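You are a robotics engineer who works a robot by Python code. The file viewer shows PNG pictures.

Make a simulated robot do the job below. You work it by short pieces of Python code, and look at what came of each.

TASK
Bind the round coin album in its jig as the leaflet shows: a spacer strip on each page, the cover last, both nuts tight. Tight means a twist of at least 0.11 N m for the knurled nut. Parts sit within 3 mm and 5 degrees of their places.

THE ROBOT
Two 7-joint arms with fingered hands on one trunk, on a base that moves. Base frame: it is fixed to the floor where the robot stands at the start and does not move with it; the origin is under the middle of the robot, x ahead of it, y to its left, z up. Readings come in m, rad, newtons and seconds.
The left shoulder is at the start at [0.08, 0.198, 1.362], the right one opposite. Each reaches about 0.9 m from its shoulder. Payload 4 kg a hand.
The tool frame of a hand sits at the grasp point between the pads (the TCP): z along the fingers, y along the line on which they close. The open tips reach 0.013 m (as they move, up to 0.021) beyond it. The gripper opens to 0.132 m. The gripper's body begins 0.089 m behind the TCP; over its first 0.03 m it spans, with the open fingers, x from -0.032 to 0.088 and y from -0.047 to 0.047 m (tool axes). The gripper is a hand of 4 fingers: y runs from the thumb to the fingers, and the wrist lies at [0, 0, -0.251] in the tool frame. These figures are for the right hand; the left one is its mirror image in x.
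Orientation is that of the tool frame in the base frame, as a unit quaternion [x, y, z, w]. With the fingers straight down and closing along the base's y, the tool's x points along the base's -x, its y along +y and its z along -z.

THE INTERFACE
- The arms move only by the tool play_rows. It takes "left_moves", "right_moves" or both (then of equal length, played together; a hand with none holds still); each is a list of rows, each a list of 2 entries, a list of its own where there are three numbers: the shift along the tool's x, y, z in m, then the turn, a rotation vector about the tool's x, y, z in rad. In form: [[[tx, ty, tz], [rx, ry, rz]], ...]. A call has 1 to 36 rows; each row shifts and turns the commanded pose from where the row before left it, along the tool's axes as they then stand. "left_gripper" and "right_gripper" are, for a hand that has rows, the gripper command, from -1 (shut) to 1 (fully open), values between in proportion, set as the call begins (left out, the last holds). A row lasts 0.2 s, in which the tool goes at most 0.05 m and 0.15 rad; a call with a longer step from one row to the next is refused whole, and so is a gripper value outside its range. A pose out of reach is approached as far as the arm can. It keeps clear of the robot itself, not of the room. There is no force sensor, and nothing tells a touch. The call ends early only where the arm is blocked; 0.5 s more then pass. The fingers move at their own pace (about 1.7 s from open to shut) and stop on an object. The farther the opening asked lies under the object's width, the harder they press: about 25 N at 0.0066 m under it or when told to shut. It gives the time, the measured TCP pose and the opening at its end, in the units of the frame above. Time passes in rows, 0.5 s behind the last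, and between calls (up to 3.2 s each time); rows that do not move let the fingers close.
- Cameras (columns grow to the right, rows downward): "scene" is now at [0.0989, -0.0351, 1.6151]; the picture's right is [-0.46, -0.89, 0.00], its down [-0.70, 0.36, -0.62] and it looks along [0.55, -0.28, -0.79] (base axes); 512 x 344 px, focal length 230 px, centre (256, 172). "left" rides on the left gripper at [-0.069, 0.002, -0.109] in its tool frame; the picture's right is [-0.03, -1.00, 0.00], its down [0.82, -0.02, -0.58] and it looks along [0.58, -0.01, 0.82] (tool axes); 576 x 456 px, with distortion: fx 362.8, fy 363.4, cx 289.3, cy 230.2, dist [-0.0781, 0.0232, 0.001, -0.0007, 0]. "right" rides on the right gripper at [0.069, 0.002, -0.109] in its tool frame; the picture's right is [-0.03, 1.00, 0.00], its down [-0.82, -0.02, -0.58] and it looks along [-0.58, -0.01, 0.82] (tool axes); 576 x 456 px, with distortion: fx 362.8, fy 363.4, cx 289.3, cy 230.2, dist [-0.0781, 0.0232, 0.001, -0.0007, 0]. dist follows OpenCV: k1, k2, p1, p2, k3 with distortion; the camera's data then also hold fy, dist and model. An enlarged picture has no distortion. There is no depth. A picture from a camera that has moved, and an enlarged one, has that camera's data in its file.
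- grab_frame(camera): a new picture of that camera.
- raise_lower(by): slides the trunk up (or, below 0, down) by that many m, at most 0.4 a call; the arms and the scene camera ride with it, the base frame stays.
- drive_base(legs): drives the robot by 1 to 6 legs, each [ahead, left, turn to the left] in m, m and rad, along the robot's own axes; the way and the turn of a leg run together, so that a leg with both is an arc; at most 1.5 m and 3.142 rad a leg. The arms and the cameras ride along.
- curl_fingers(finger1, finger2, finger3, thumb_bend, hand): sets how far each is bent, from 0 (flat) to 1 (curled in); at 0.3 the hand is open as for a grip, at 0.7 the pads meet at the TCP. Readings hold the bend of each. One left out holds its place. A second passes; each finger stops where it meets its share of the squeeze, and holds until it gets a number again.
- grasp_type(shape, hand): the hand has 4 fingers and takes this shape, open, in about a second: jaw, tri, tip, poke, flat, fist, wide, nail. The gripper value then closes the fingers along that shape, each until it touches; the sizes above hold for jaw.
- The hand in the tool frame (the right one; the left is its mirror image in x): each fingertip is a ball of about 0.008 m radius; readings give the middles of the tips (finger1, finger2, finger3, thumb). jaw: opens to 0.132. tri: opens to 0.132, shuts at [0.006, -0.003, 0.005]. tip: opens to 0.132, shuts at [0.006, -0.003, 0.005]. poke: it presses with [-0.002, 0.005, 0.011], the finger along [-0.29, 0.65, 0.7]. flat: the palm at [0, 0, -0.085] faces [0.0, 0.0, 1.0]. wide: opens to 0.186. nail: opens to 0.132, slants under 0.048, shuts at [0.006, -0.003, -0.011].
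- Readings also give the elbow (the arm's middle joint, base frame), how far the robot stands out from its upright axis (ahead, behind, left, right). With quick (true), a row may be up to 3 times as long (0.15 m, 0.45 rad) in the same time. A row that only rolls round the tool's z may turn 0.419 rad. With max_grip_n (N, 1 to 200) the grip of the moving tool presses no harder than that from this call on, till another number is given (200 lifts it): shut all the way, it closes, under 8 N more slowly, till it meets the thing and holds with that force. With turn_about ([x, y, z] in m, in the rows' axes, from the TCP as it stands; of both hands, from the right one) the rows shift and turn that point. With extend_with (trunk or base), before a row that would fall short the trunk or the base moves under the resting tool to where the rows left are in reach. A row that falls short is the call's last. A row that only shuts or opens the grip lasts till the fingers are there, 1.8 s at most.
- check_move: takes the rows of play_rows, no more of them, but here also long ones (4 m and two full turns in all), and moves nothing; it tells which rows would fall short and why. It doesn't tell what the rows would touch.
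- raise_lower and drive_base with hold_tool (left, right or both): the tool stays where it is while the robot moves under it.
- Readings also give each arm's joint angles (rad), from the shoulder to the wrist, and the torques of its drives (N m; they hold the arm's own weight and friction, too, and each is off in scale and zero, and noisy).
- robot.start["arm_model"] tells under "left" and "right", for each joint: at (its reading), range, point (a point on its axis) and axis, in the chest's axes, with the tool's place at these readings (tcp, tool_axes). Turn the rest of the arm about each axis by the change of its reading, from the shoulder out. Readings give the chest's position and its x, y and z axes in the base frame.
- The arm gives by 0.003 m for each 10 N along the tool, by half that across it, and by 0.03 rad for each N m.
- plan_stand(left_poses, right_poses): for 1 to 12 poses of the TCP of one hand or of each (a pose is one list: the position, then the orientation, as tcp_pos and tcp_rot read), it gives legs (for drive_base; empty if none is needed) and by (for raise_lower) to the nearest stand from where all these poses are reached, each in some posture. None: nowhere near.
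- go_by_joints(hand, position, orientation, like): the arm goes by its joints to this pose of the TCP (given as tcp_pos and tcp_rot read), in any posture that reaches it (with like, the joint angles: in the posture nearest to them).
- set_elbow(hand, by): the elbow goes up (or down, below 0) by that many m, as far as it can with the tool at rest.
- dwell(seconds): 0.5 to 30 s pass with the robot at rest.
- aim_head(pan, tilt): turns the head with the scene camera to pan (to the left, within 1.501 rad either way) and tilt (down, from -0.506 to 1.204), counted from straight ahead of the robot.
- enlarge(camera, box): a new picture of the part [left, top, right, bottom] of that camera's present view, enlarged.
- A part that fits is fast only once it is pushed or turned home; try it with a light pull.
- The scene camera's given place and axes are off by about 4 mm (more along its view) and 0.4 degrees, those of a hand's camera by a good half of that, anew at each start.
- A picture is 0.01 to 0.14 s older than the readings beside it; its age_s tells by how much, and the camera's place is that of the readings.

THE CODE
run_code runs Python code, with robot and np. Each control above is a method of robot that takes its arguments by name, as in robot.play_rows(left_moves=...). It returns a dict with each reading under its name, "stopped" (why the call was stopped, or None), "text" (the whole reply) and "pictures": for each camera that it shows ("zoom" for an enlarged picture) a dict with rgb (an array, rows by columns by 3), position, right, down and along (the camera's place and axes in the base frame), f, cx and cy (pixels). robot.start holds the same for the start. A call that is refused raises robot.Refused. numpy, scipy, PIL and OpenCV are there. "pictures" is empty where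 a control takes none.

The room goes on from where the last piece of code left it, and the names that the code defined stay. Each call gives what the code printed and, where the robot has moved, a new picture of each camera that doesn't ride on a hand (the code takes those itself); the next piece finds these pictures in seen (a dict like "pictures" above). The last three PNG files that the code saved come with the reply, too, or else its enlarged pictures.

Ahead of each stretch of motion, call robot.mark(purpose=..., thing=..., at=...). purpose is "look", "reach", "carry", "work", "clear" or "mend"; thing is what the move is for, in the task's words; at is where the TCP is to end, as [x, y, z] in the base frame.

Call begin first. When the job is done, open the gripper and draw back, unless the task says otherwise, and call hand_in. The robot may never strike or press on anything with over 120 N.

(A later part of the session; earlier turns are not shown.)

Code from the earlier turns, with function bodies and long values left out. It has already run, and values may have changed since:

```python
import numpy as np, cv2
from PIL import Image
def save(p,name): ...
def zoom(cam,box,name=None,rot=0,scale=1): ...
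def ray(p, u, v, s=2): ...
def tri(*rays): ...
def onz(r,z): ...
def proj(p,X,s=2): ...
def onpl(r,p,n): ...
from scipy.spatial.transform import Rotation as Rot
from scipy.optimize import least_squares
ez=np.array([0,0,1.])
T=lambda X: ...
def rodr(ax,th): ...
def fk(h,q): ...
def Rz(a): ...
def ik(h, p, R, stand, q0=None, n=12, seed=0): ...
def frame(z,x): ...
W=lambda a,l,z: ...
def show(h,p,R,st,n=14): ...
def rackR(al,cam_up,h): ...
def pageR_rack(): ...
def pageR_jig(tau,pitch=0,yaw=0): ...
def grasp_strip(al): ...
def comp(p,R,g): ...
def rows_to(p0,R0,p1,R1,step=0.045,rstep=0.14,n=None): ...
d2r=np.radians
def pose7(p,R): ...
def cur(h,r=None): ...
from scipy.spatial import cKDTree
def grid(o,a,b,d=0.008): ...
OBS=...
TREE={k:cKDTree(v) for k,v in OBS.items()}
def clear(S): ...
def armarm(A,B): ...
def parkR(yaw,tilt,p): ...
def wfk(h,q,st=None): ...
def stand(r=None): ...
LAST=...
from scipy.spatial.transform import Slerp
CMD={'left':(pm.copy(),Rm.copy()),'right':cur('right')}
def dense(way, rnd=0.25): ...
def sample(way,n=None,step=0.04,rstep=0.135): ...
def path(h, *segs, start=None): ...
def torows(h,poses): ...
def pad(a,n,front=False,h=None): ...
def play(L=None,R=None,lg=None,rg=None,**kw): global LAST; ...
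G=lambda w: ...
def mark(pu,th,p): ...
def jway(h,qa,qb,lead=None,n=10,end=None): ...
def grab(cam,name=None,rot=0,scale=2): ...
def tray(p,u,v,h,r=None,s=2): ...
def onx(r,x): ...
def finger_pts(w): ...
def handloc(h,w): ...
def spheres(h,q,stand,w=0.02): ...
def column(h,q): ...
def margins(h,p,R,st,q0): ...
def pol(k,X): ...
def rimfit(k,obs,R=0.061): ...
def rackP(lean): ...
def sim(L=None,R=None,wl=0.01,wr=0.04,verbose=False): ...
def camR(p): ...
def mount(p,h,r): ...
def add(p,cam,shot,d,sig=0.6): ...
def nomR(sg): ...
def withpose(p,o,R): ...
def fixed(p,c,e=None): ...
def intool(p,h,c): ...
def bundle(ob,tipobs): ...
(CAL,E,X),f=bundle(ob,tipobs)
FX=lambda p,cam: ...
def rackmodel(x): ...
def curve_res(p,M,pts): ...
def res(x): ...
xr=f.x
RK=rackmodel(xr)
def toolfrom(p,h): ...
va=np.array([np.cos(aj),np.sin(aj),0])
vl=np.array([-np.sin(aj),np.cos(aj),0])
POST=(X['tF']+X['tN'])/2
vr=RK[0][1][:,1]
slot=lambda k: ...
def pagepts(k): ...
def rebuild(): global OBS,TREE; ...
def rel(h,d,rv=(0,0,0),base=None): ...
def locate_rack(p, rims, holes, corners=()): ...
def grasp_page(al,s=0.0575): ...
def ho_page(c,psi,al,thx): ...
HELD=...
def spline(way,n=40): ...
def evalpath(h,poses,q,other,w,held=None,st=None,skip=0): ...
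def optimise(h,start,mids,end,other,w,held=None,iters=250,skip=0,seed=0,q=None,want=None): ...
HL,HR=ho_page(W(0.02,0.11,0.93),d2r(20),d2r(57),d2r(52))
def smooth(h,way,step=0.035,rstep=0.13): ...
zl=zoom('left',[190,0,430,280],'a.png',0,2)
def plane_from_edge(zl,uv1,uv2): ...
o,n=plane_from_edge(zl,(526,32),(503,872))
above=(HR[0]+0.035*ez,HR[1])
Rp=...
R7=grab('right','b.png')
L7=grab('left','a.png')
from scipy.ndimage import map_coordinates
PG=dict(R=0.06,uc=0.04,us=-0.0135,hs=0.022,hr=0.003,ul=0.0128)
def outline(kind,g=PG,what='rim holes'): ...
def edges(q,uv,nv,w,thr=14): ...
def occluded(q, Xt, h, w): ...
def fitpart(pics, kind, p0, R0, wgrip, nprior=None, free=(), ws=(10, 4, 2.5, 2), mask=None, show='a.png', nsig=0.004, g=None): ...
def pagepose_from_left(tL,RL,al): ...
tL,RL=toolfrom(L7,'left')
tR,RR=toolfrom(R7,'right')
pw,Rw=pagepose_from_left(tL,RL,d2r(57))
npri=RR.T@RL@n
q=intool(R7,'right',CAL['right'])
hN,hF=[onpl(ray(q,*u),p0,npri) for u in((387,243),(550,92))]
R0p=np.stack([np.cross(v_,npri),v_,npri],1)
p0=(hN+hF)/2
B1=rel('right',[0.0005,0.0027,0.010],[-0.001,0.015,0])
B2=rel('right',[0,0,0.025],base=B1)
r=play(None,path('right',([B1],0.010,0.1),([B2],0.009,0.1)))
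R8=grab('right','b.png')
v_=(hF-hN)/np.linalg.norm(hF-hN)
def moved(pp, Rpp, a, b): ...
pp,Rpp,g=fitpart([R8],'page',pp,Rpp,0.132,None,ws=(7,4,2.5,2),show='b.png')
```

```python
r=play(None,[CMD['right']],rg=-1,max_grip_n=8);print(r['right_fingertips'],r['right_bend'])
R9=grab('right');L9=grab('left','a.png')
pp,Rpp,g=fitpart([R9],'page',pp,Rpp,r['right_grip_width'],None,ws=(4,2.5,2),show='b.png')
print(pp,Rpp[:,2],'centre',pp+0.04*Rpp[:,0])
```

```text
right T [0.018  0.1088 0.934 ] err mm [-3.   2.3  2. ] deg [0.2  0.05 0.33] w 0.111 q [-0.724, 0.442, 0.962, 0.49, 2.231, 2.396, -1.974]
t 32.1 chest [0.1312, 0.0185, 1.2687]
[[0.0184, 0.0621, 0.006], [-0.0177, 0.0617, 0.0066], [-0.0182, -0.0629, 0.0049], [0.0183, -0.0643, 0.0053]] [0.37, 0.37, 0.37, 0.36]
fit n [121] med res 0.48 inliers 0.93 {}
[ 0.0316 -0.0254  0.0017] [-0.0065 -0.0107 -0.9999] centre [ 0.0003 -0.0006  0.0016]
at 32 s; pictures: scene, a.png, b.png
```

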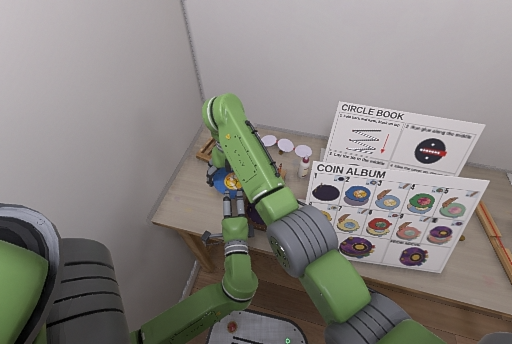

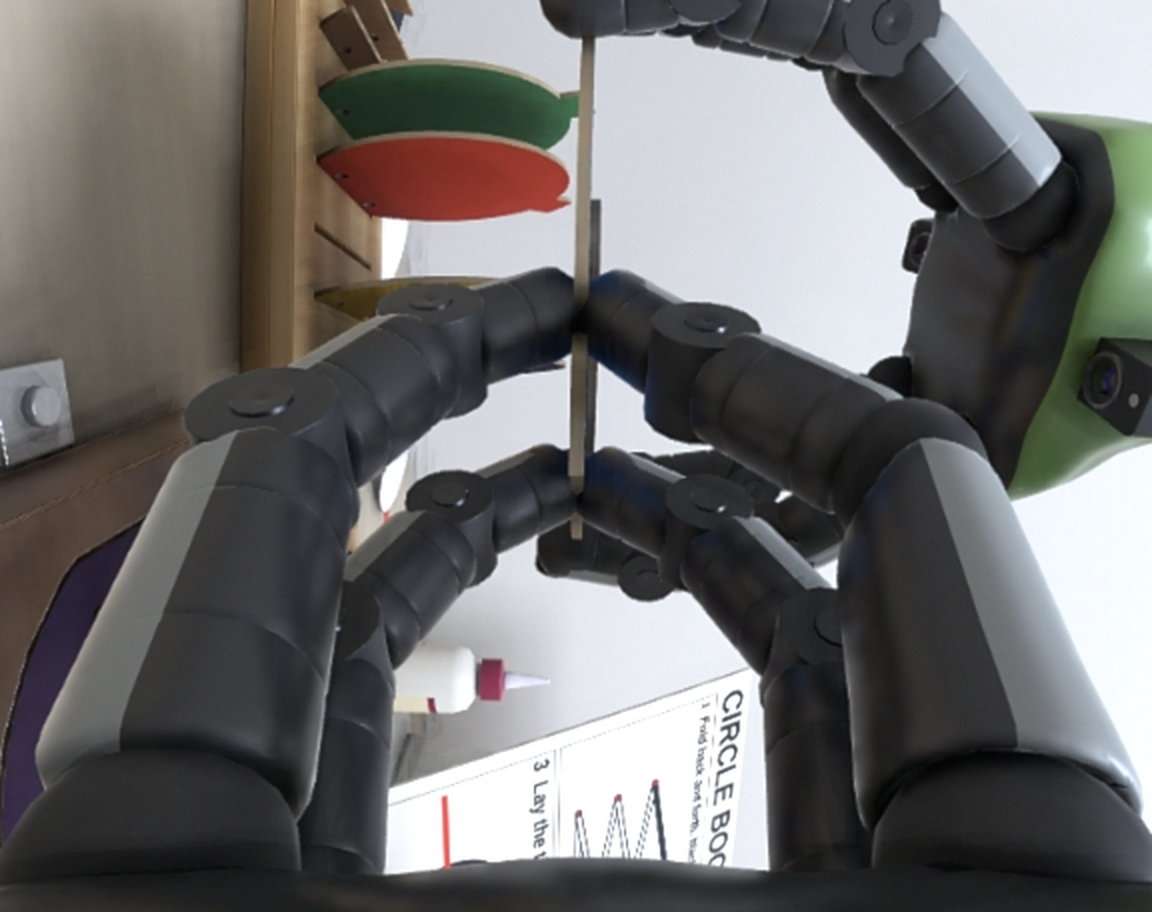

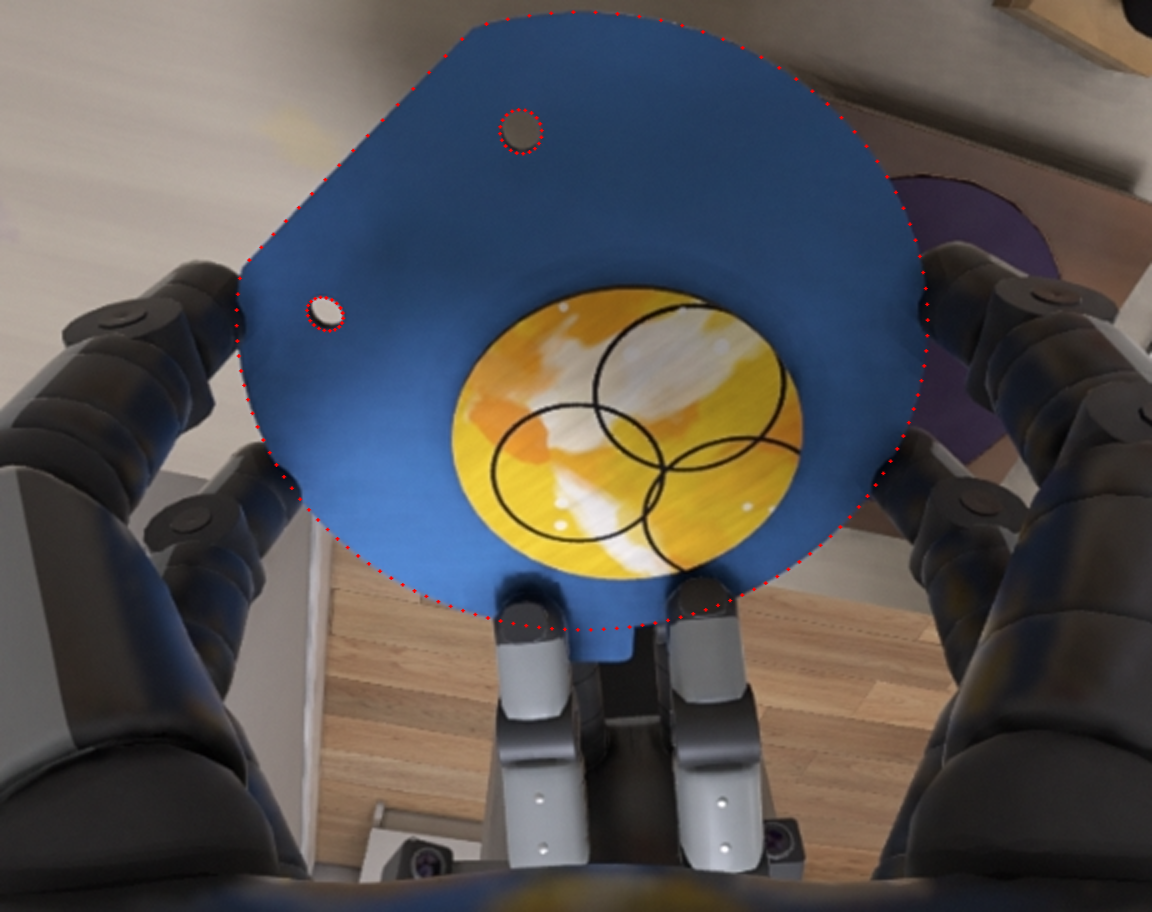

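```python
def rebase(h,dt,drot):
    p,R=CMD[h];CMD[h]=(p+np.array(dt)*1e-3,Rot.from_rotvec(np.radians(drot)).as_matrix()@R)
rebase('right',[-2,2.5,0.8],[0.08,0.03,0.28]);rebase('left',[0.3,-0.8,0.6],[-0.12,-0.08,0.25])
OBS['wall']=grid(W(-0.9,0.36,0.7),1.35*va,0.9*ez,0.015)
_rb=rebuild
def rebuild():
    _rb();OBS['wall']=grid(W(-0.9,0.36,0.7),1.35*va,0.9*ez,0.015);TREE['wall']=cKDTree(OBS['wall'])
rebuild()
def grasp_strip(al,u=0.0078,v=-0.041):
    z=np.array([-np.sin(al),np.cos(al),0]);x=np.array([np.cos(al),np.sin(al),0])
    return np.array([u,v,0])-0.018*x-0.005*z,frame(z,x)
def over_posts(pp,Rpp,gap,t=0.003):
    Rt=pageR_jig(0)@Rpp.T;return POST+(gap+t)*ez-Rt@pp,Rt
def armq(h,P_,q0): 
    s=ik(h,*P_,stand(),q0=q0);return s[0][0] if s else None
def both_eval(Lp,Rp,wl,wr,heldL=None,heldR=None,skipL=0,skipR=0):
    st=stand();qL=np.array(LAST['left_joint angles']);qR=np.array(LAST['right_joint angles']);out=[]
    for i,(l,r_) in enumerate(zip(Lp,Rp)):
        wr_,qR=evalpath('right',[r_],qR,None,wr,heldR);S=spheres('right',qR,st,wr)
        if heldR is not None:S=np.vstack([S,np.c_[r_[0]+heldR[:,:3]@r_[1].T,heldR[:,3]]])
        wl_,qL=evalpath('left',[l],qL,S,wl,heldL)
        out.append((wl_,wr_,qL,qR))
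    return out
def show_eval(Lp,Rp,out,lim=0.025):
    for i,(a,b,qL,qR) in enumerate(out):print(i,T(Lp[i][0]),{k:round(v,3) for k,v in a.items() if v<lim},'|',T(Rp[i][0]),{k:round(v,3) for k,v in b.items() if v<lim})
    print(qL,qR);print(robot.check_move(left_moves=torows('left',Lp)[:36],right_moves=torows('right',Rp)[:36])['text'].split('\n')[0][:300])
HELD['Rpage']=np.array([[r_*np.cos(t),r_*np.sin(t),0.003,0.002] for t in np.linspace(0,6.28,36,endpoint=False) for r_ in(0.059,)])
gs=grasp_strip(d2r(80));S7=comp(RK[7][0],RK[7][1],gs);pre7=rel('left',[0,0,-0.02],base=S7)
J1=over_posts(pp,Rpp,0.006)
qJ=armq('right',J1,LAST['right_joint angles']);print(qJ,T(J1[0]))
SJ=np.vstack([spheres('right',qJ,stand(),0.111),np.c_[J1[0]+HELD['Rpage'][:,:3]@J1[1].T,HELD['Rpage'][:,3]]])
L0_=rel('left',[0,0,-0.032]);L1_=(W(-0.10,0.17,0.94),Rz(d2r(20))@CMD['left'][1])
Ltop=(pre7[0]+0.05*ez-0.03*vr,pre7[1])
mid=(W(0.03,0.25,0.98),Slerp([0,1],Rot.from_matrix([L1_[1],pre7[1]]))(0.55).as_matrix())
q1_=armq('left',L1_,LAST['left_joint angles']);print(q1_)
mids=optimise('left',L1_,[mid,Ltop],pre7,SJ,0.007,None,q=q1_,iters=300)
print([T(m[0]) for m in mids])
```

```text
[-0.5779 -0.0563  1.2829  0.5797  2.318   2.2881 -2.6772] [0.0005 0.0005 0.8636]
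[-0.8982 -0.9264  0.6274  1.7996 -0.9686 -1.8875 -0.8949]
299 cost 0.0072 rows 12.0 {'wall': 0.035, 'table': 0.041, 'pages': 0.017, 'arms': 0.035, 'col': 0.018}
[array([0.0224, 0.2122, 0.9894]), array([0.1575, 0.2691, 0.8607])]
at 32 s; pictures: none, as the robot has not moved
```

```python
def splseg(start,way,step,rstep): return path(None,(spline([start]+way,60)[0],step,rstep),start=start)
La=[CMD['left']]*2+path('left',([L0_],0.012,0.1))
Lp=La+splseg(L0_,[L1_]+mids+[pre7],0.03,0.125)
Jup=(J1[0]+0.035*ez+0.012*vl,J1[1])
Rb=splseg(CMD['right'],[(W(0.015,0.05,0.925),Slerp([0,1],Rot.from_matrix([CMD['right'][1],J1[1]]))(0.6).as_matrix()),Jup],0.018,0.1)+path(None,([J1],0.01,0.1),start=Jup)
Rp=[CMD['right']]*7+Rb
n=max(len(Lp),len(Rp));Lp=pad(Lp,n);Rp=pad(Rp,n)
show_eval(Lp,Rp,both_eval(Lp,Rp,0.012,0.111,None,HELD['Rpage']))
```

```text
0 [-0.0335  0.0897  0.9306] {'arms': 0.003} | [0.0188 0.1093 0.9328] {}
1 [-0.0335  0.0897  0.9306] {'arms': 0.003} | [0.0188 0.1093 0.9328] {}
2 [-0.0435  0.086   0.9306] {'arms': 0.004} | [0.0188 0.1093 0.9328] {}
3 [-0.0535  0.0823  0.9306] {'arms': 0.011} | [0.0188 0.1093 0.9328] {}
4 [-0.0635  0.0786  0.9306] {'arms': 0.02} | [0.0188 0.1093 0.9328] {}
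5 [-0.0754  0.1048  0.9312] {'arms': 0.019} | [0.0188 0.1093 0.9328] {}
6 [-0.0868  0.1312  0.9327] {} | [0.0188 0.1093 0.9328] {}
7 [-0.0967  0.1579  0.9365] {} | [0.0191 0.0946 0.9331] {}
8 [-0.1014  0.183   0.9468] {} | [0.019  0.08   0.9325] {}
9 [-0.0954  0.1973  0.9624] {} | [0.0179 0.0656 0.9303] {}
10 [-0.0825  0.203   0.9769] {} | [0.0153 0.0514 0.9256] {}
11 [-0.066   0.205   0.9881] {} | [0.0111 0.0376 0.9179] {}
12 [-0.0468  0.2056  0.9957] {} | [0.006  0.0248 0.9085] {}
13 [-0.0252  0.2063  0.9989] {} | [0.0005 0.0125 0.8986] {}
14 [-0.0008  0.2084  0.9968] {} | [0.0005 0.0095 0.8899] {}
15 [0.0257 0.213  0.9879] {} | [0.0005 0.0065 0.8811] {}
16 [0.0501 0.2195 0.9742] {'col': 0.02} | [0.0005 0.0035 0.8724] {'jig': 0.02, 'hjig': 0.02}
17 [0.0727 0.227  0.958 ] {'col': 0.018} | [0.0005 0.0005 0.8636] {'jig': 0.015, 'hjig': 0.013}
18 [0.0937 0.2352 0.9401] {'col': 0.023} | [0.0005 0.0005 0.8636] {'jig': 0.015, 'hjig': 0.013}
19 [0.1135 0.2438 0.9211] {} | [0.0005 0.0005 0.8636] {'jig': 0.015, 'hjig': 0.013}
20 [0.132  0.2528 0.9009] {'pages': 0.022} | [0.0005 0.0005 0.8636] {'jig': 0.015, 'hjig': 0.013}
21 [0.1487 0.262  0.8794] {'pages': 0.015} | [0.0005 0.0005 0.8636] {'jig': 0.015, 'hjig': 0.013}
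22 [0.1573 0.2685 0.8624] {'pages': 0.021} | [0.0005 0.0005 0.8636] {'jig': 0.015, 'hjig': 0.013}
23 [0.1533 0.2694 0.857 ] {} | [0.0005 0.0005 0.8636] {'jig': 0.015, 'hjig': 0.013}
[ 0.2477  0.3114  0.8358  0.6435  0.7302 -1.997  -1.4035] [-0.5779 -0.0587  1.2937  0.5664  2.3235  2.2799 -2.6716]
every row is in reach
at 32 s; pictures: scene
```

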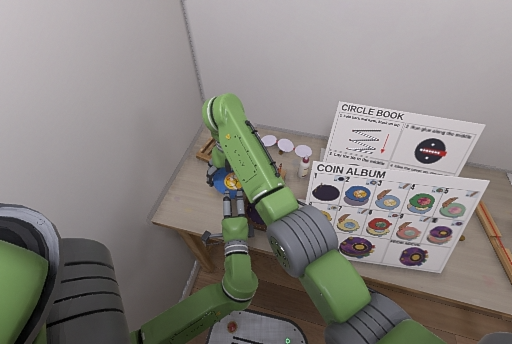

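```python
Lp=La+splseg(L0_,[L1_,mids[0],(pre7[0]+0.035*ez-0.016*vr,pre7[1]),pre7],0.03,0.125)
n=max(len(Lp),len(Rp));Lp=pad(Lp,n);Rp=pad(Rp,n)
out=both_eval(Lp,Rp,0.012,0.111,None,HELD['Rpage'])
worst={}
for a,b,_,_ in out[6:]:
    for k,v in a.items():worst[k]=min(worst.get(k,9),v)
print({k:round(v,3) for k,v in worst.items()})
if min(worst.values())>0.008:
    mark('carry','blue page',J1[0])
    r=play(Lp,Rp,lg=G(0.010));print(r['right_fingertips'])
    R10=grab('right');L10=grab('left','a.png')
    pp,Rpp,g=fitpart([R10],'page',pp,Rpp,r['right_grip_width'],None,ws=(4,2.5,2),show='b.png')
    print(pp,Rpp[:,2],'centre',pp+0.04*Rpp[:,0])
    zh=zoom('right',[140,40,290,180],'c.png',0,2)
```

```text
{'leaf': 0.181, 'wall': 0.032, 'table': 0.041, 'jig': 0.076, 'coin': 0.224, 'bottle': 0.292, 'pages': 0.026, 'arms': 0.026, 'col': 0.015, 'sing': np.float64(0.143), 'q6': np.float64(0.083)}
left T [0.1511 0.2694 0.8559] err mm [-2.   0.7 -1.1] deg [0.17 0.32 0.11] w 0.0097 q [0.248, 0.307, 0.85, 0.635, 0.733, -2.004, -1.401]
right T [0.001  0.     0.8652] err mm [ 0.3 -0.6  1.6] deg [ 0.07  0.06 -0.05] w 0.1093 q [-0.576, -0.063, 1.302, 0.571, 2.321, 2.286, -2.674]
t 38.2 chest [0.1325, 0.0173, 1.2677]
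[[0.0182, 0.0611, 0.006], [-0.0189, 0.0611, 0.0058], [-0.0182, -0.0629, 0.0049], [0.0189, -0.0633, 0.0063]]
fit n [124] med res 0.38 inliers 0.74 {}
[ 0.0318 -0.0256  0.002 ] [ 0.0137 -0.018  -0.9997] centre [ 0.0004 -0.0007  0.0011]
at 38 s; pictures: scene, a.png, b.png, c.png
```

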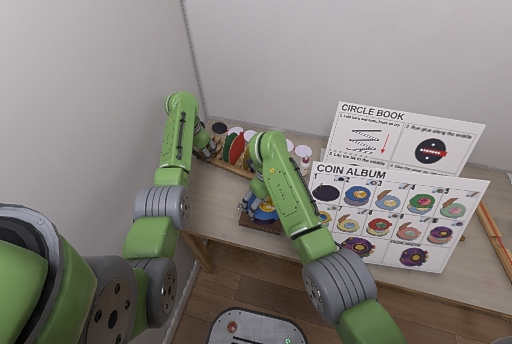

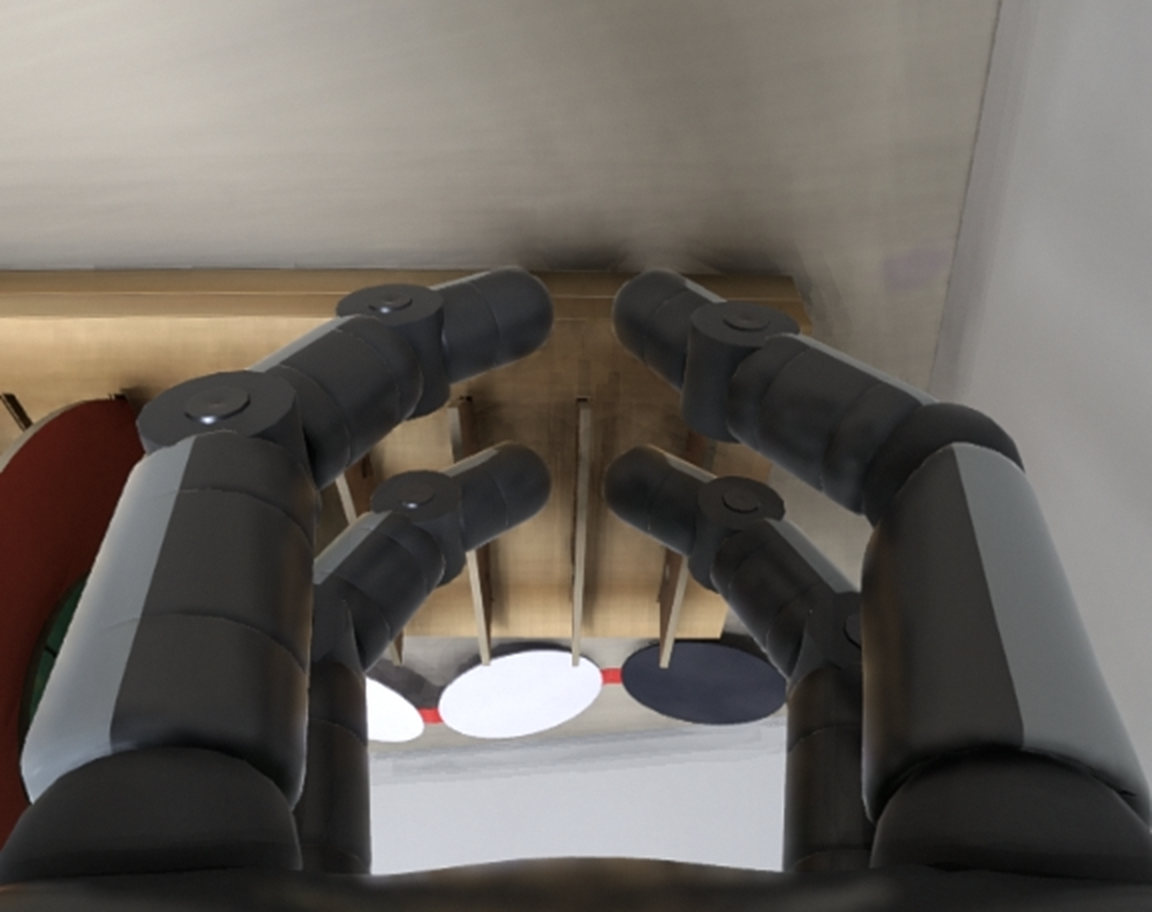

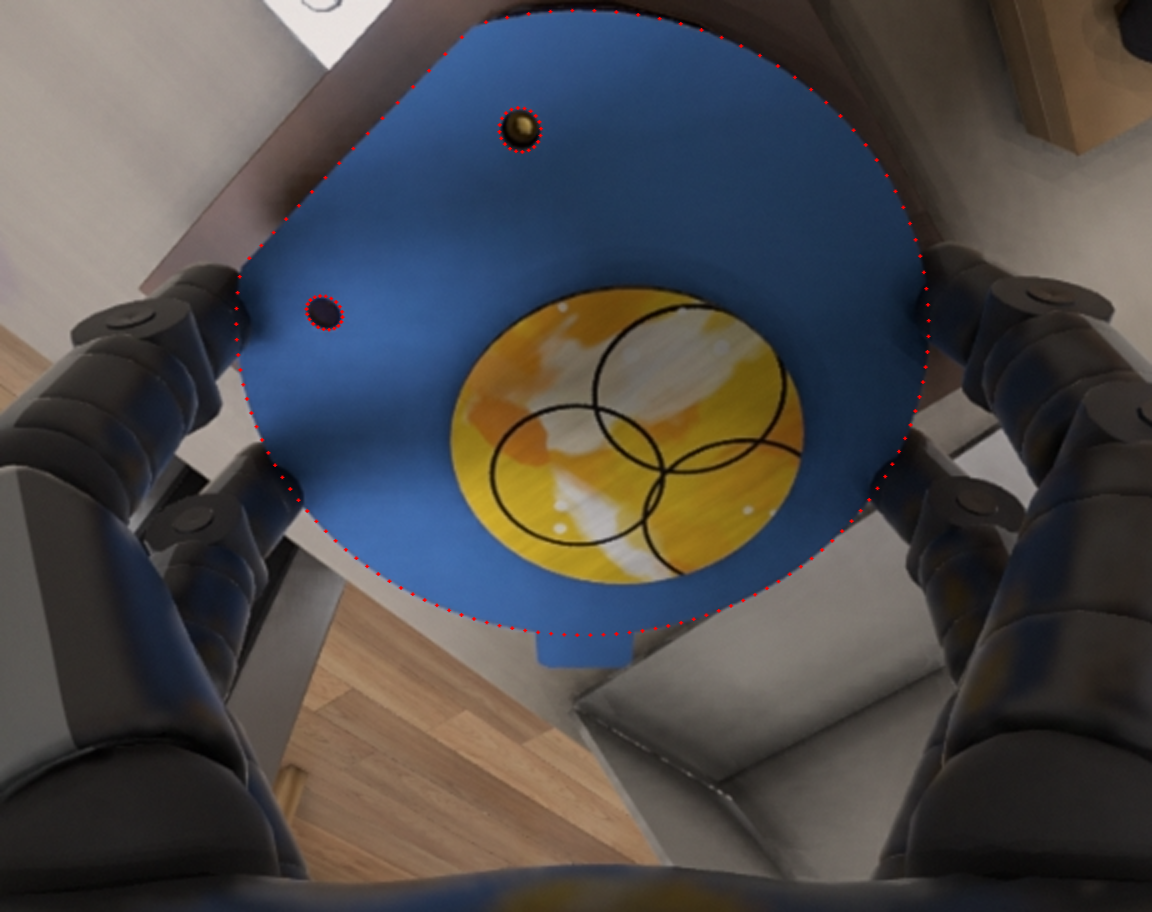

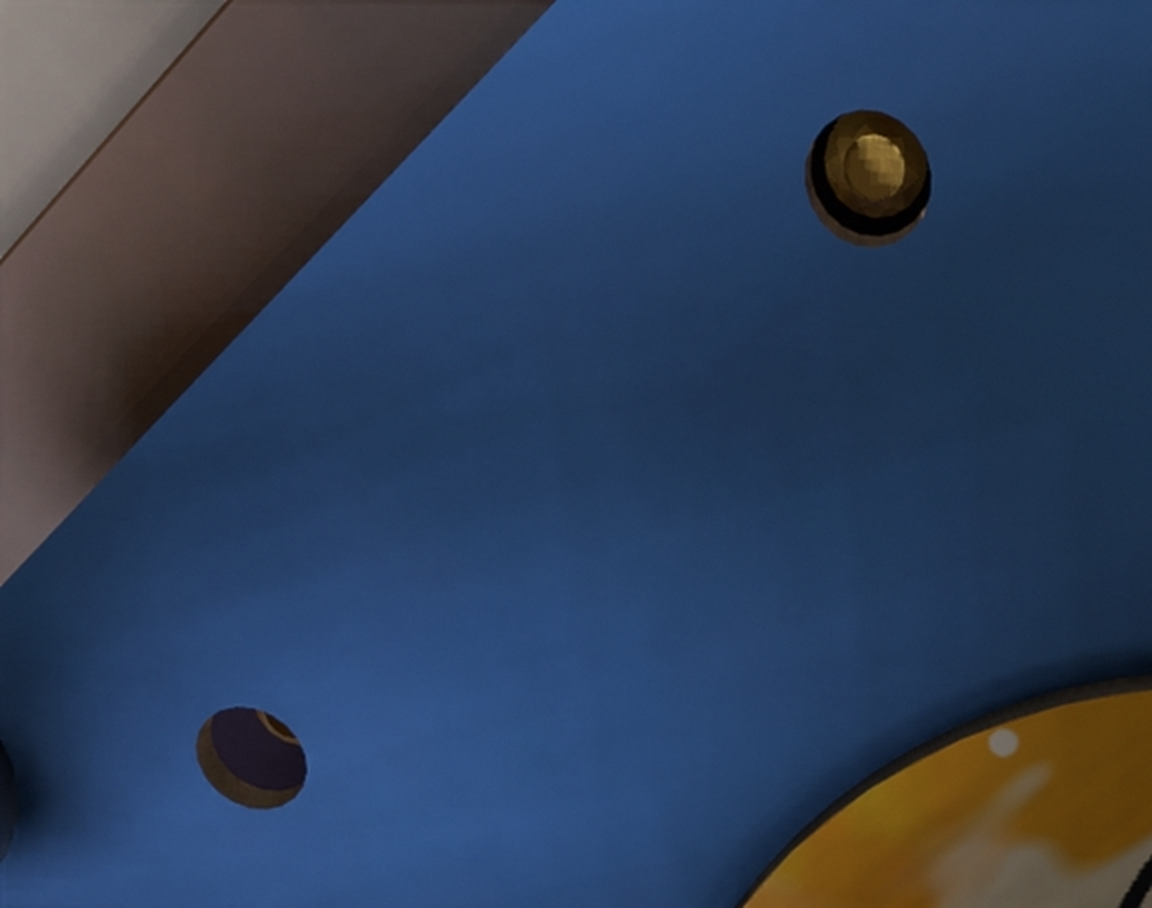

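```python
def pair3d(q,uN,uF,n,L=0.044):
    # two points L apart in a plane of normal n
    o,dN=ray(q,*uN);_,dF=ray(q,*uF);a=dN/(dN@n);b=dF/(dF@n);s=L/np.linalg.norm(a-b);s*=np.sign(dN@n);return o+a*s,o+b*s
q=intool(zh,'right',CAL['right']);tR,RR=toolfrom(R10,'right');RR=cur('right')[1];upT=RR.T@ez
hN,hF=pair3d(q,(251,757),(868,178),Rpp[:,2]);print('holes',hN,hF,'fit',pp-0.022*Rpp[:,1],pp+0.022*Rpp[:,1])
tN,tF=pair3d(q,(294,712),(875,167),upT);print('tips',tN,tF,'FK',RR.T@(X['tN']-tR),RR.T@(X['tF']-tR))
print('offset (room)',RR@(tN-hN)*1e3,RR@(tF-hF)*1e3)
q10=intool(R10,'right',CAL['right']);print('corner NL pred',proj(q10,RR.T@(X['NL']-tR)),'seen (141,290)', 'FR',proj(q10,RR.T@(X['FR']-tR)),'NR',proj(q10,RR.T@(X['NR']-tR)))
zoom('right',[60,110,140,170],'a.png',0,2);zoom('scene',[232,190,292,235],'b.png',0,2)
```

```text
holes [ 0.0181 -0.0427  0.0019] [ 0.0454 -0.0082  0.0016] fit [ 0.0181 -0.0428  0.0021] [ 0.0454 -0.0083  0.0019]
tips [ 0.0171 -0.0429  0.0103] [ 0.0444 -0.0085  0.0097] FK [ 0.0178 -0.044   0.0107] [ 0.0453 -0.0095  0.0101]
offset (room) [-1.07   -0.2814 -8.4038] [-1.0671 -0.2779 -8.0346]
corner NL pred [[132.9086 285.7653]] seen (141,290) FR [[1002.2992  356.1855]] NR [[546.9841 622.7606]]
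at 38 s; pictures: a.png, b.png
```

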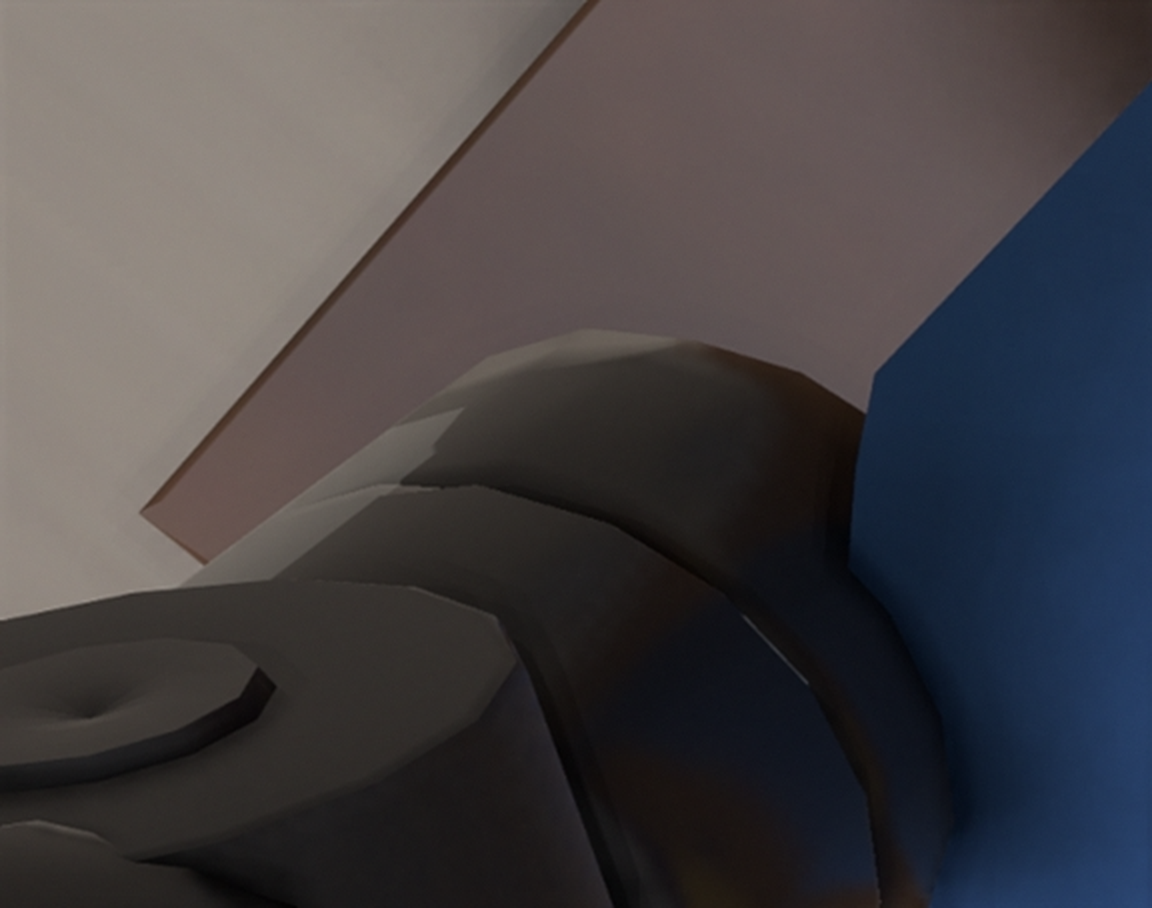

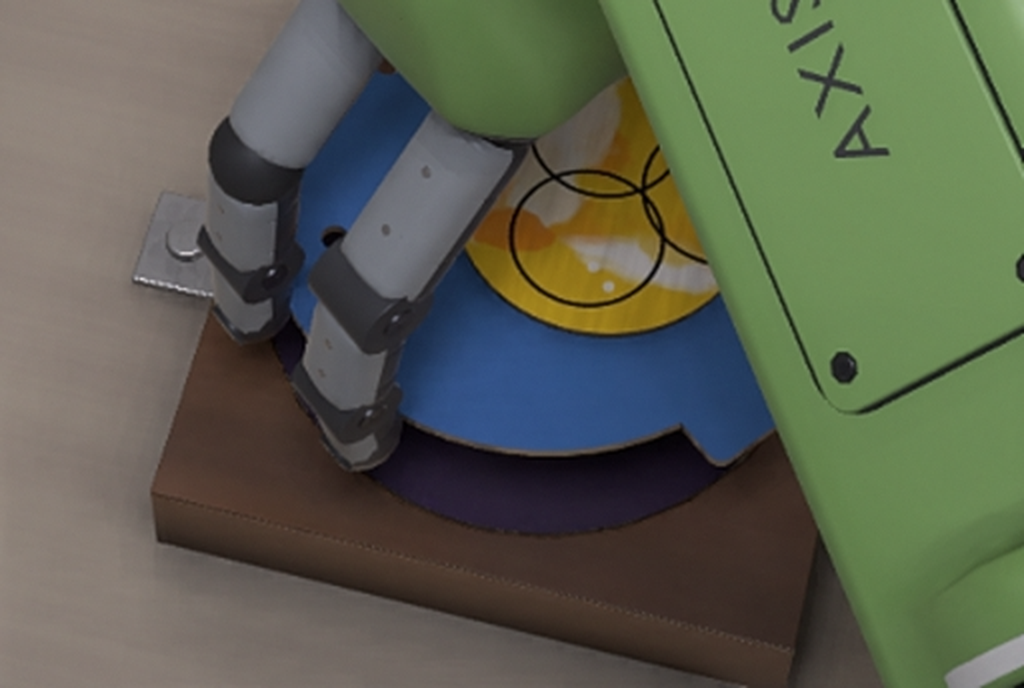

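```python
def shift(h,d,yaw=0,about=None):
    p,R=CMD[h];Y=Rz(yaw);c=p if about is None else about
    return c+Y@(p-c)+np.array(d,float),Y@R
J2=shift('right',[-0.0011,-0.0003,-0.0025]);J3=(J2[0]-0.0035*ez,J2[1])
mark('carry','blue page',J3[0]-0.014*ez)
r=play(None,[J2,J3])
zh=zoom('right',[140,40,290,180],'c.png',0,2)
```

```text
right T [-0.0004  0.0009  0.8589] err mm [0.4 0.9 1.3] deg [ 0.07  0.06 -0.05] w 0.1096 q [-0.578, -0.07, 1.29, 0.579, 2.33, 2.271, -2.663]
t 39.1 chest [0.1328, 0.0173, 1.2677]
at 39 s; pictures: scene, c.png
```

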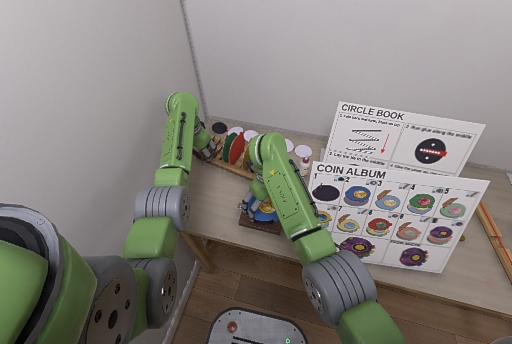

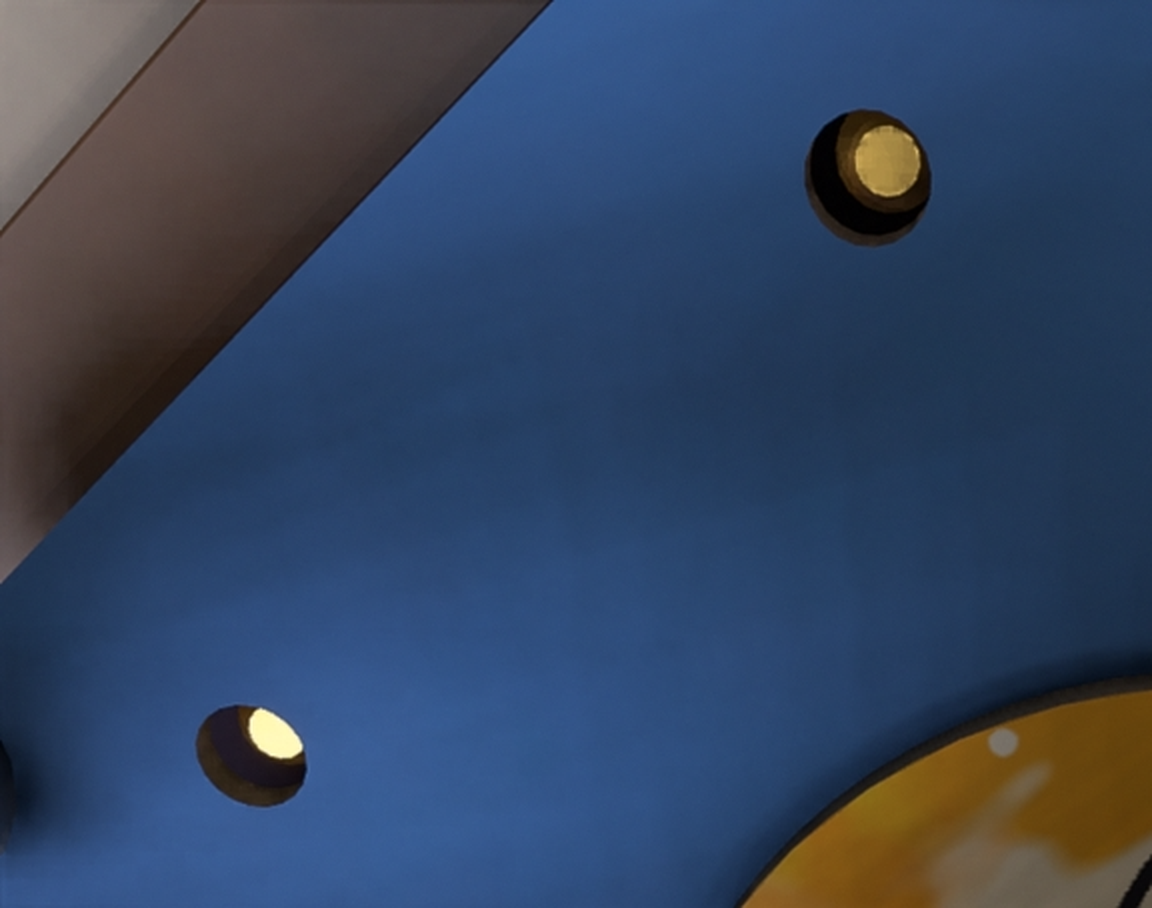

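```python
def offs(zh,hn,hf,tn,tf,nrm=None):
    q=intool(zh,'right',CAL['right']);RR=cur('right')[1];upT=RR.T@ez
    hN,hF=pair3d(q,hn,hf,upT if nrm is None else nrm);tN,tF=pair3d(q,tn,tf,upT)
    a,b=RR@(tN-hN),RR@(tF-hF);yaw=((b-a)@vl)/0.044
    print('holes',hN,hF,'\noffset mm',a*1e3,b*1e3,'yaw deg',round(np.degrees(yaw),2));return (a+b)/2,yaw,CMD['right'][0]+CMD['right'][1]@(hN+hF)/2
d,yaw,hc=offs(zh,(251,755),(868,178),(278,730),(887,161),Rpp[:,2])
```

```text
holes [ 0.0181 -0.0428  0.0021] [ 0.0453 -0.0082  0.0019] 
offset mm [ 0.6217 -0.4856 -2.592 ] [ 0.6297 -0.4674 -2.2242] yaw deg 0.03
at 39 s; pictures: none, as the robot has not moved
```

```python
J4=shift('right',[0.00045,-0.0004,-0.003]);J5=(J4[0]-0.0135*ez,J4[1])
r=play(None,[J4]+path(None,([J5],0.0045,0.1),start=J4))
R11=grab('right')
pp2,Rpp2,g=fitpart([R11],'page',pp,Rpp,r['right_grip_width'],None,ws=(4,2.5,2),show='b.png')
print(pp2,Rpp2[:,2]);zoom('scene',[232,190,292,235],'a.png',0,2)
```

```text
right T [-0.0009 -0.0003  0.8429] err mm [-0.9  0.4  1.8] deg [ 0.07  0.06 -0.05] w 0.1096 q [-0.578, -0.066, 1.244, 0.595, 2.36, 2.224, -2.634]
t 40.4 chest [0.1327, 0.0173, 1.2677]
fit n [113] med res 0.41 inliers 0.93 {}
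[ 0.0318 -0.0256  0.0013] [-0.0024 -0.0199 -0.9998]
at 40 s; pictures: scene, b.png, a.png
```

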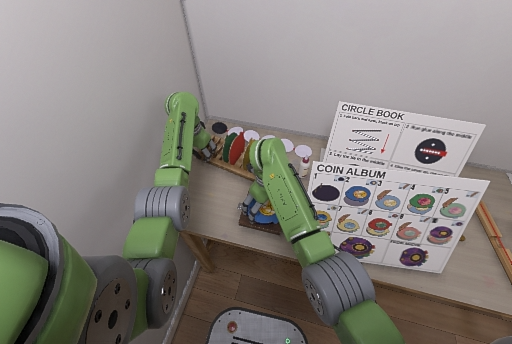

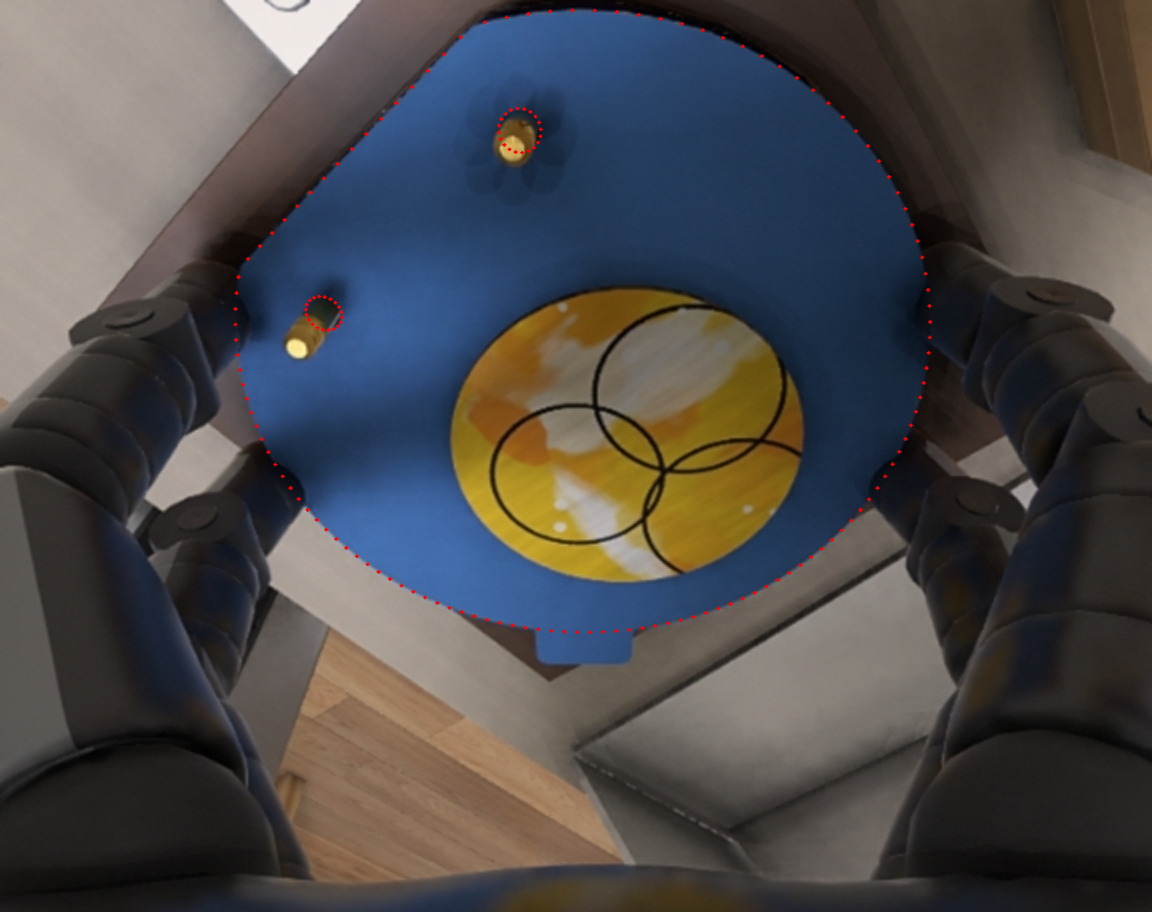

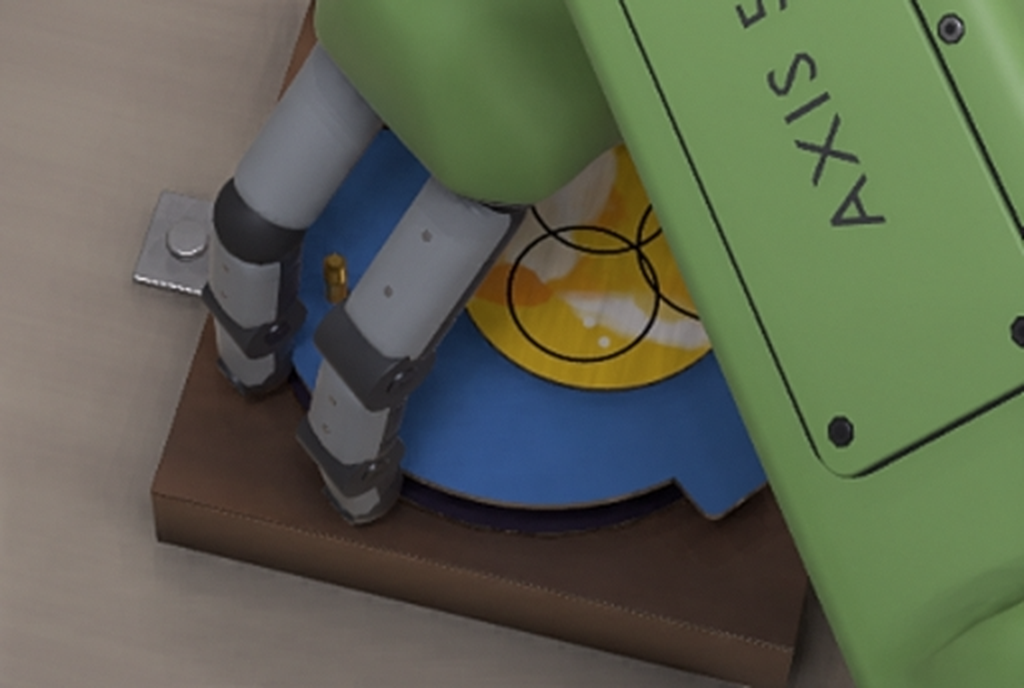

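```python
zs=zoom('left',[185,125,405,350],'a.png',0,2)
print({k:v for k,v in zs.items() if k!='rgb'})
def ho_strip(HLpose,g_,s=0.004):
    Rs=HLpose[1]@g_[1].T;o=HLpose[0]-Rs@g_[0]
    return comp(o,Rs,(np.array([-0.0006,s,0.005]),frame(-ez,np.array([0,1.,0]))))
HLs=(W(-0.034,0.095,0.925),HL[1]);HRs=ho_strip(HLs,gs);print(T(HRs[0]))
fw=Rz(d2r(42))@va;axt=np.cross(fw,ez)
for dz,tilt in((0.055,0),(0.055,8),(0.07,10),(0.035,0)):
    P_=(HRs[0]+dz*ez,rodr(axt,d2r(tilt))@HRs[1]);print(dz,tilt,P_[1][:,2]@fw,margins('right',*P_,stand(),[-0.65,0.1,1.4,0.5,2.0,2.6,-0.7]))
```

```text
{'position': array([0.7506, 0.1885, 0.9529]), 'right': array([0.4892, 0.8721, 0.0109]), 'down': array([ 0.6126, -0.3524,  0.7074]), 'along': array([ 0.6209, -0.3395, -0.7067]), 'f': 722.6, 'cx': 276.0, 'cy': 212.4, 'age_s': 0.091}
[0.0066 0.045  0.93  ]
0.055 0 0.0 (np.float64(0.24), array([-0.65,  0.21,  1.41,  0.36,  2.06,  2.62, -0.91]), 0.052)
0.055 8 0.13917310096006547 (np.float64(0.25), array([-0.65,  0.03,  1.4 ,  0.65,  2.13,  2.55, -0.85]), 0.051)
0.07 10 0.17364817766693033 (np.float64(0.25), array([-0.65,  0.02,  1.41,  0.71,  2.1 ,  2.58, -0.88]), 0.051)
0.035 0 0.0 (np.float64(0.29), array([-0.65,  0.18,  1.36,  0.43,  2.1 ,  2.57, -0.87]), 0.052)
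at 40 s; pictures: a.png
```

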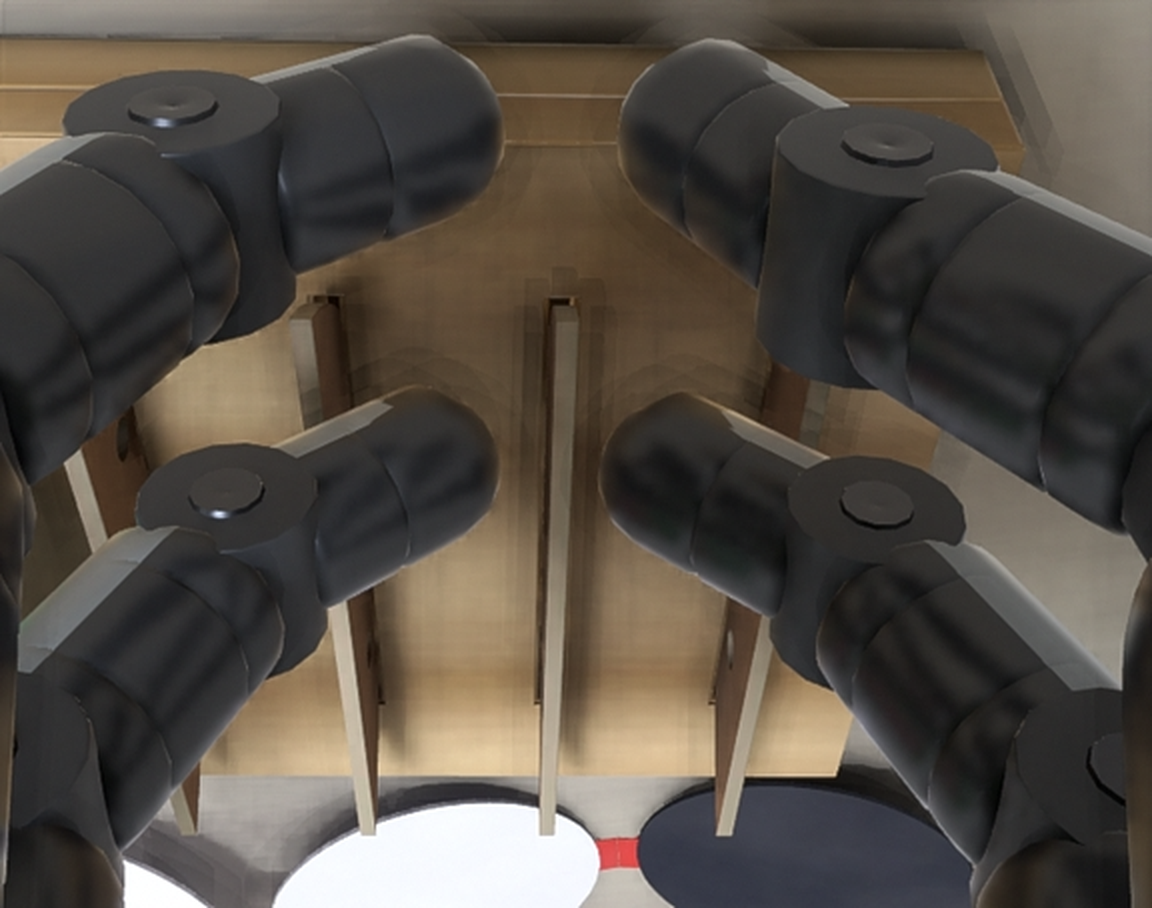

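```python
t,R=locate_rack(zs,{},[],[(7,-1,(566,321)),(7,1,(547,835)),(6,-1,(302,320)),(6,1,(367,835)),(8,1,(724,836)),(5,1,(189,834))])
c7,R7_=RK[7];pin=R.T@(c7+R7_@[0.0078,-0.041,0]-t);print('pinch point in tool',pin,'normal',R.T@R7_[:,2])
q=intool(zs,'left',CAL['left'])
for s,uv in((-1,(566,321)),(1,(547,835))):
    Xc=R.T@(c7+R7_@[xr[8],s*xr[9],0]-t);o,d=ray(q,*uv);print(Xc,o+d*((Xc-o)@d))
WAITs=(HRs[0]+0.065*ez,rodr(axt,d2r(6))@HRs[1])
K0=shift('right',[0,0,-0.002]);K1=(K0[0]+0.04*ez,K0[1])
Rp=[K0,K0,K0]+path(None,([K1],0.02,0.1),start=K0)+splseg(K1,[(W(0.0,0.02,0.945),Slerp([0,1],Rot.from_matrix([K1[1],WAITs[1]]))(0.3).as_matrix()),WAITs],0.035,0.145)
sim(None,Rp,wl=0.01,wr=0.124)
```

```text
corr [-0.8045 -0.7557  0.8794  0.341   0.5629 -3.1291] rms 0.491490475157104
pinch point in tool [ 0.0198 -0.0016  0.0262] normal [-0.0009 -1.     -0.0006]
[ 0.0091 -0.0016  0.0193] [ 0.0089 -0.0014  0.0193]
[ 0.1131 -0.0017  0.0369] [ 0.1131 -0.0018  0.0369]
clear {'Rtable': (0.026, 0), 'Rjig': (0.001, 0), 'Rcoin': (0.028, 0), 'Rcol': (0.048, 0)}
q {'left': array([ 0.246,  0.305,  0.85 ,  0.639,  0.731, -2.002, -1.401]), 'right': array([-0.6493,  0.1427,  1.2295,  0.7925,  1.8498,  2.8623, -1.1219])}
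19 rows; every row is in reach
at 40 s; pictures: scene
```

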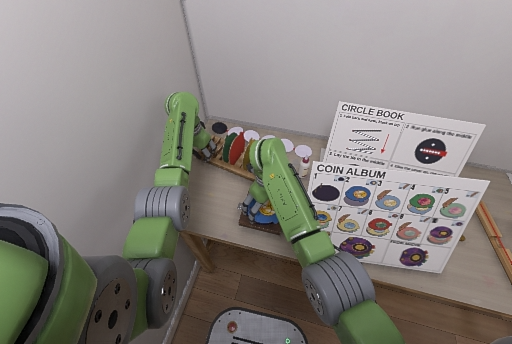

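```python
WAITs=(HRs[0]+0.065*ez,rodr(axt,d2r(10))@HRs[1])
Rp=[K0,K0,K0]+path(None,([K1],0.02,0.1),start=K0)+splseg(K1,[(W(0.0,0.02,0.945),Slerp([0,1],Rot.from_matrix([K1[1],WAITs[1]]))(0.3).as_matrix()),WAITs],0.035,0.145)
A1=rel('left',[0.0018,-0.0015,0.006]);A2=rel('left',[0,0,0.0152],base=A1)
Lp=pad(path('left',([A1],0.006,0.1),([A2],0.004,0.1)),len(Rp),True,'left')
mark('clear','blue page',WAITs[0])
r=play(Lp,Rp,lg=G(0.0065),rg=G(0.124))
zs=zoom('left',[185,125,405,350],'a.png',0,2);R12=grab('right','b.png');zoom('scene',[232,190,292,235],'c.png',0,2)
```

```text
left T [0.1588 0.2702 0.8366] err mm [-0.2  0.3  0.1] deg [0.25 0.18 0.12] w 0.0069 q [0.243, 0.356, 0.745, 0.641, 0.693, -1.929, -1.44]
right T [0.0066 0.0435 0.9973] err mm [-0.5 -1.5  2.3] deg [ 0.08  0.14 -0.23] w 0.1243 q [-0.642, 0.033, 1.344, 0.782, 2.063, 2.627, -0.911]
t 45.2 chest [0.1325, 0.0179, 1.2712]
at 45 s; pictures: scene, a.png, b.png, c.png
```

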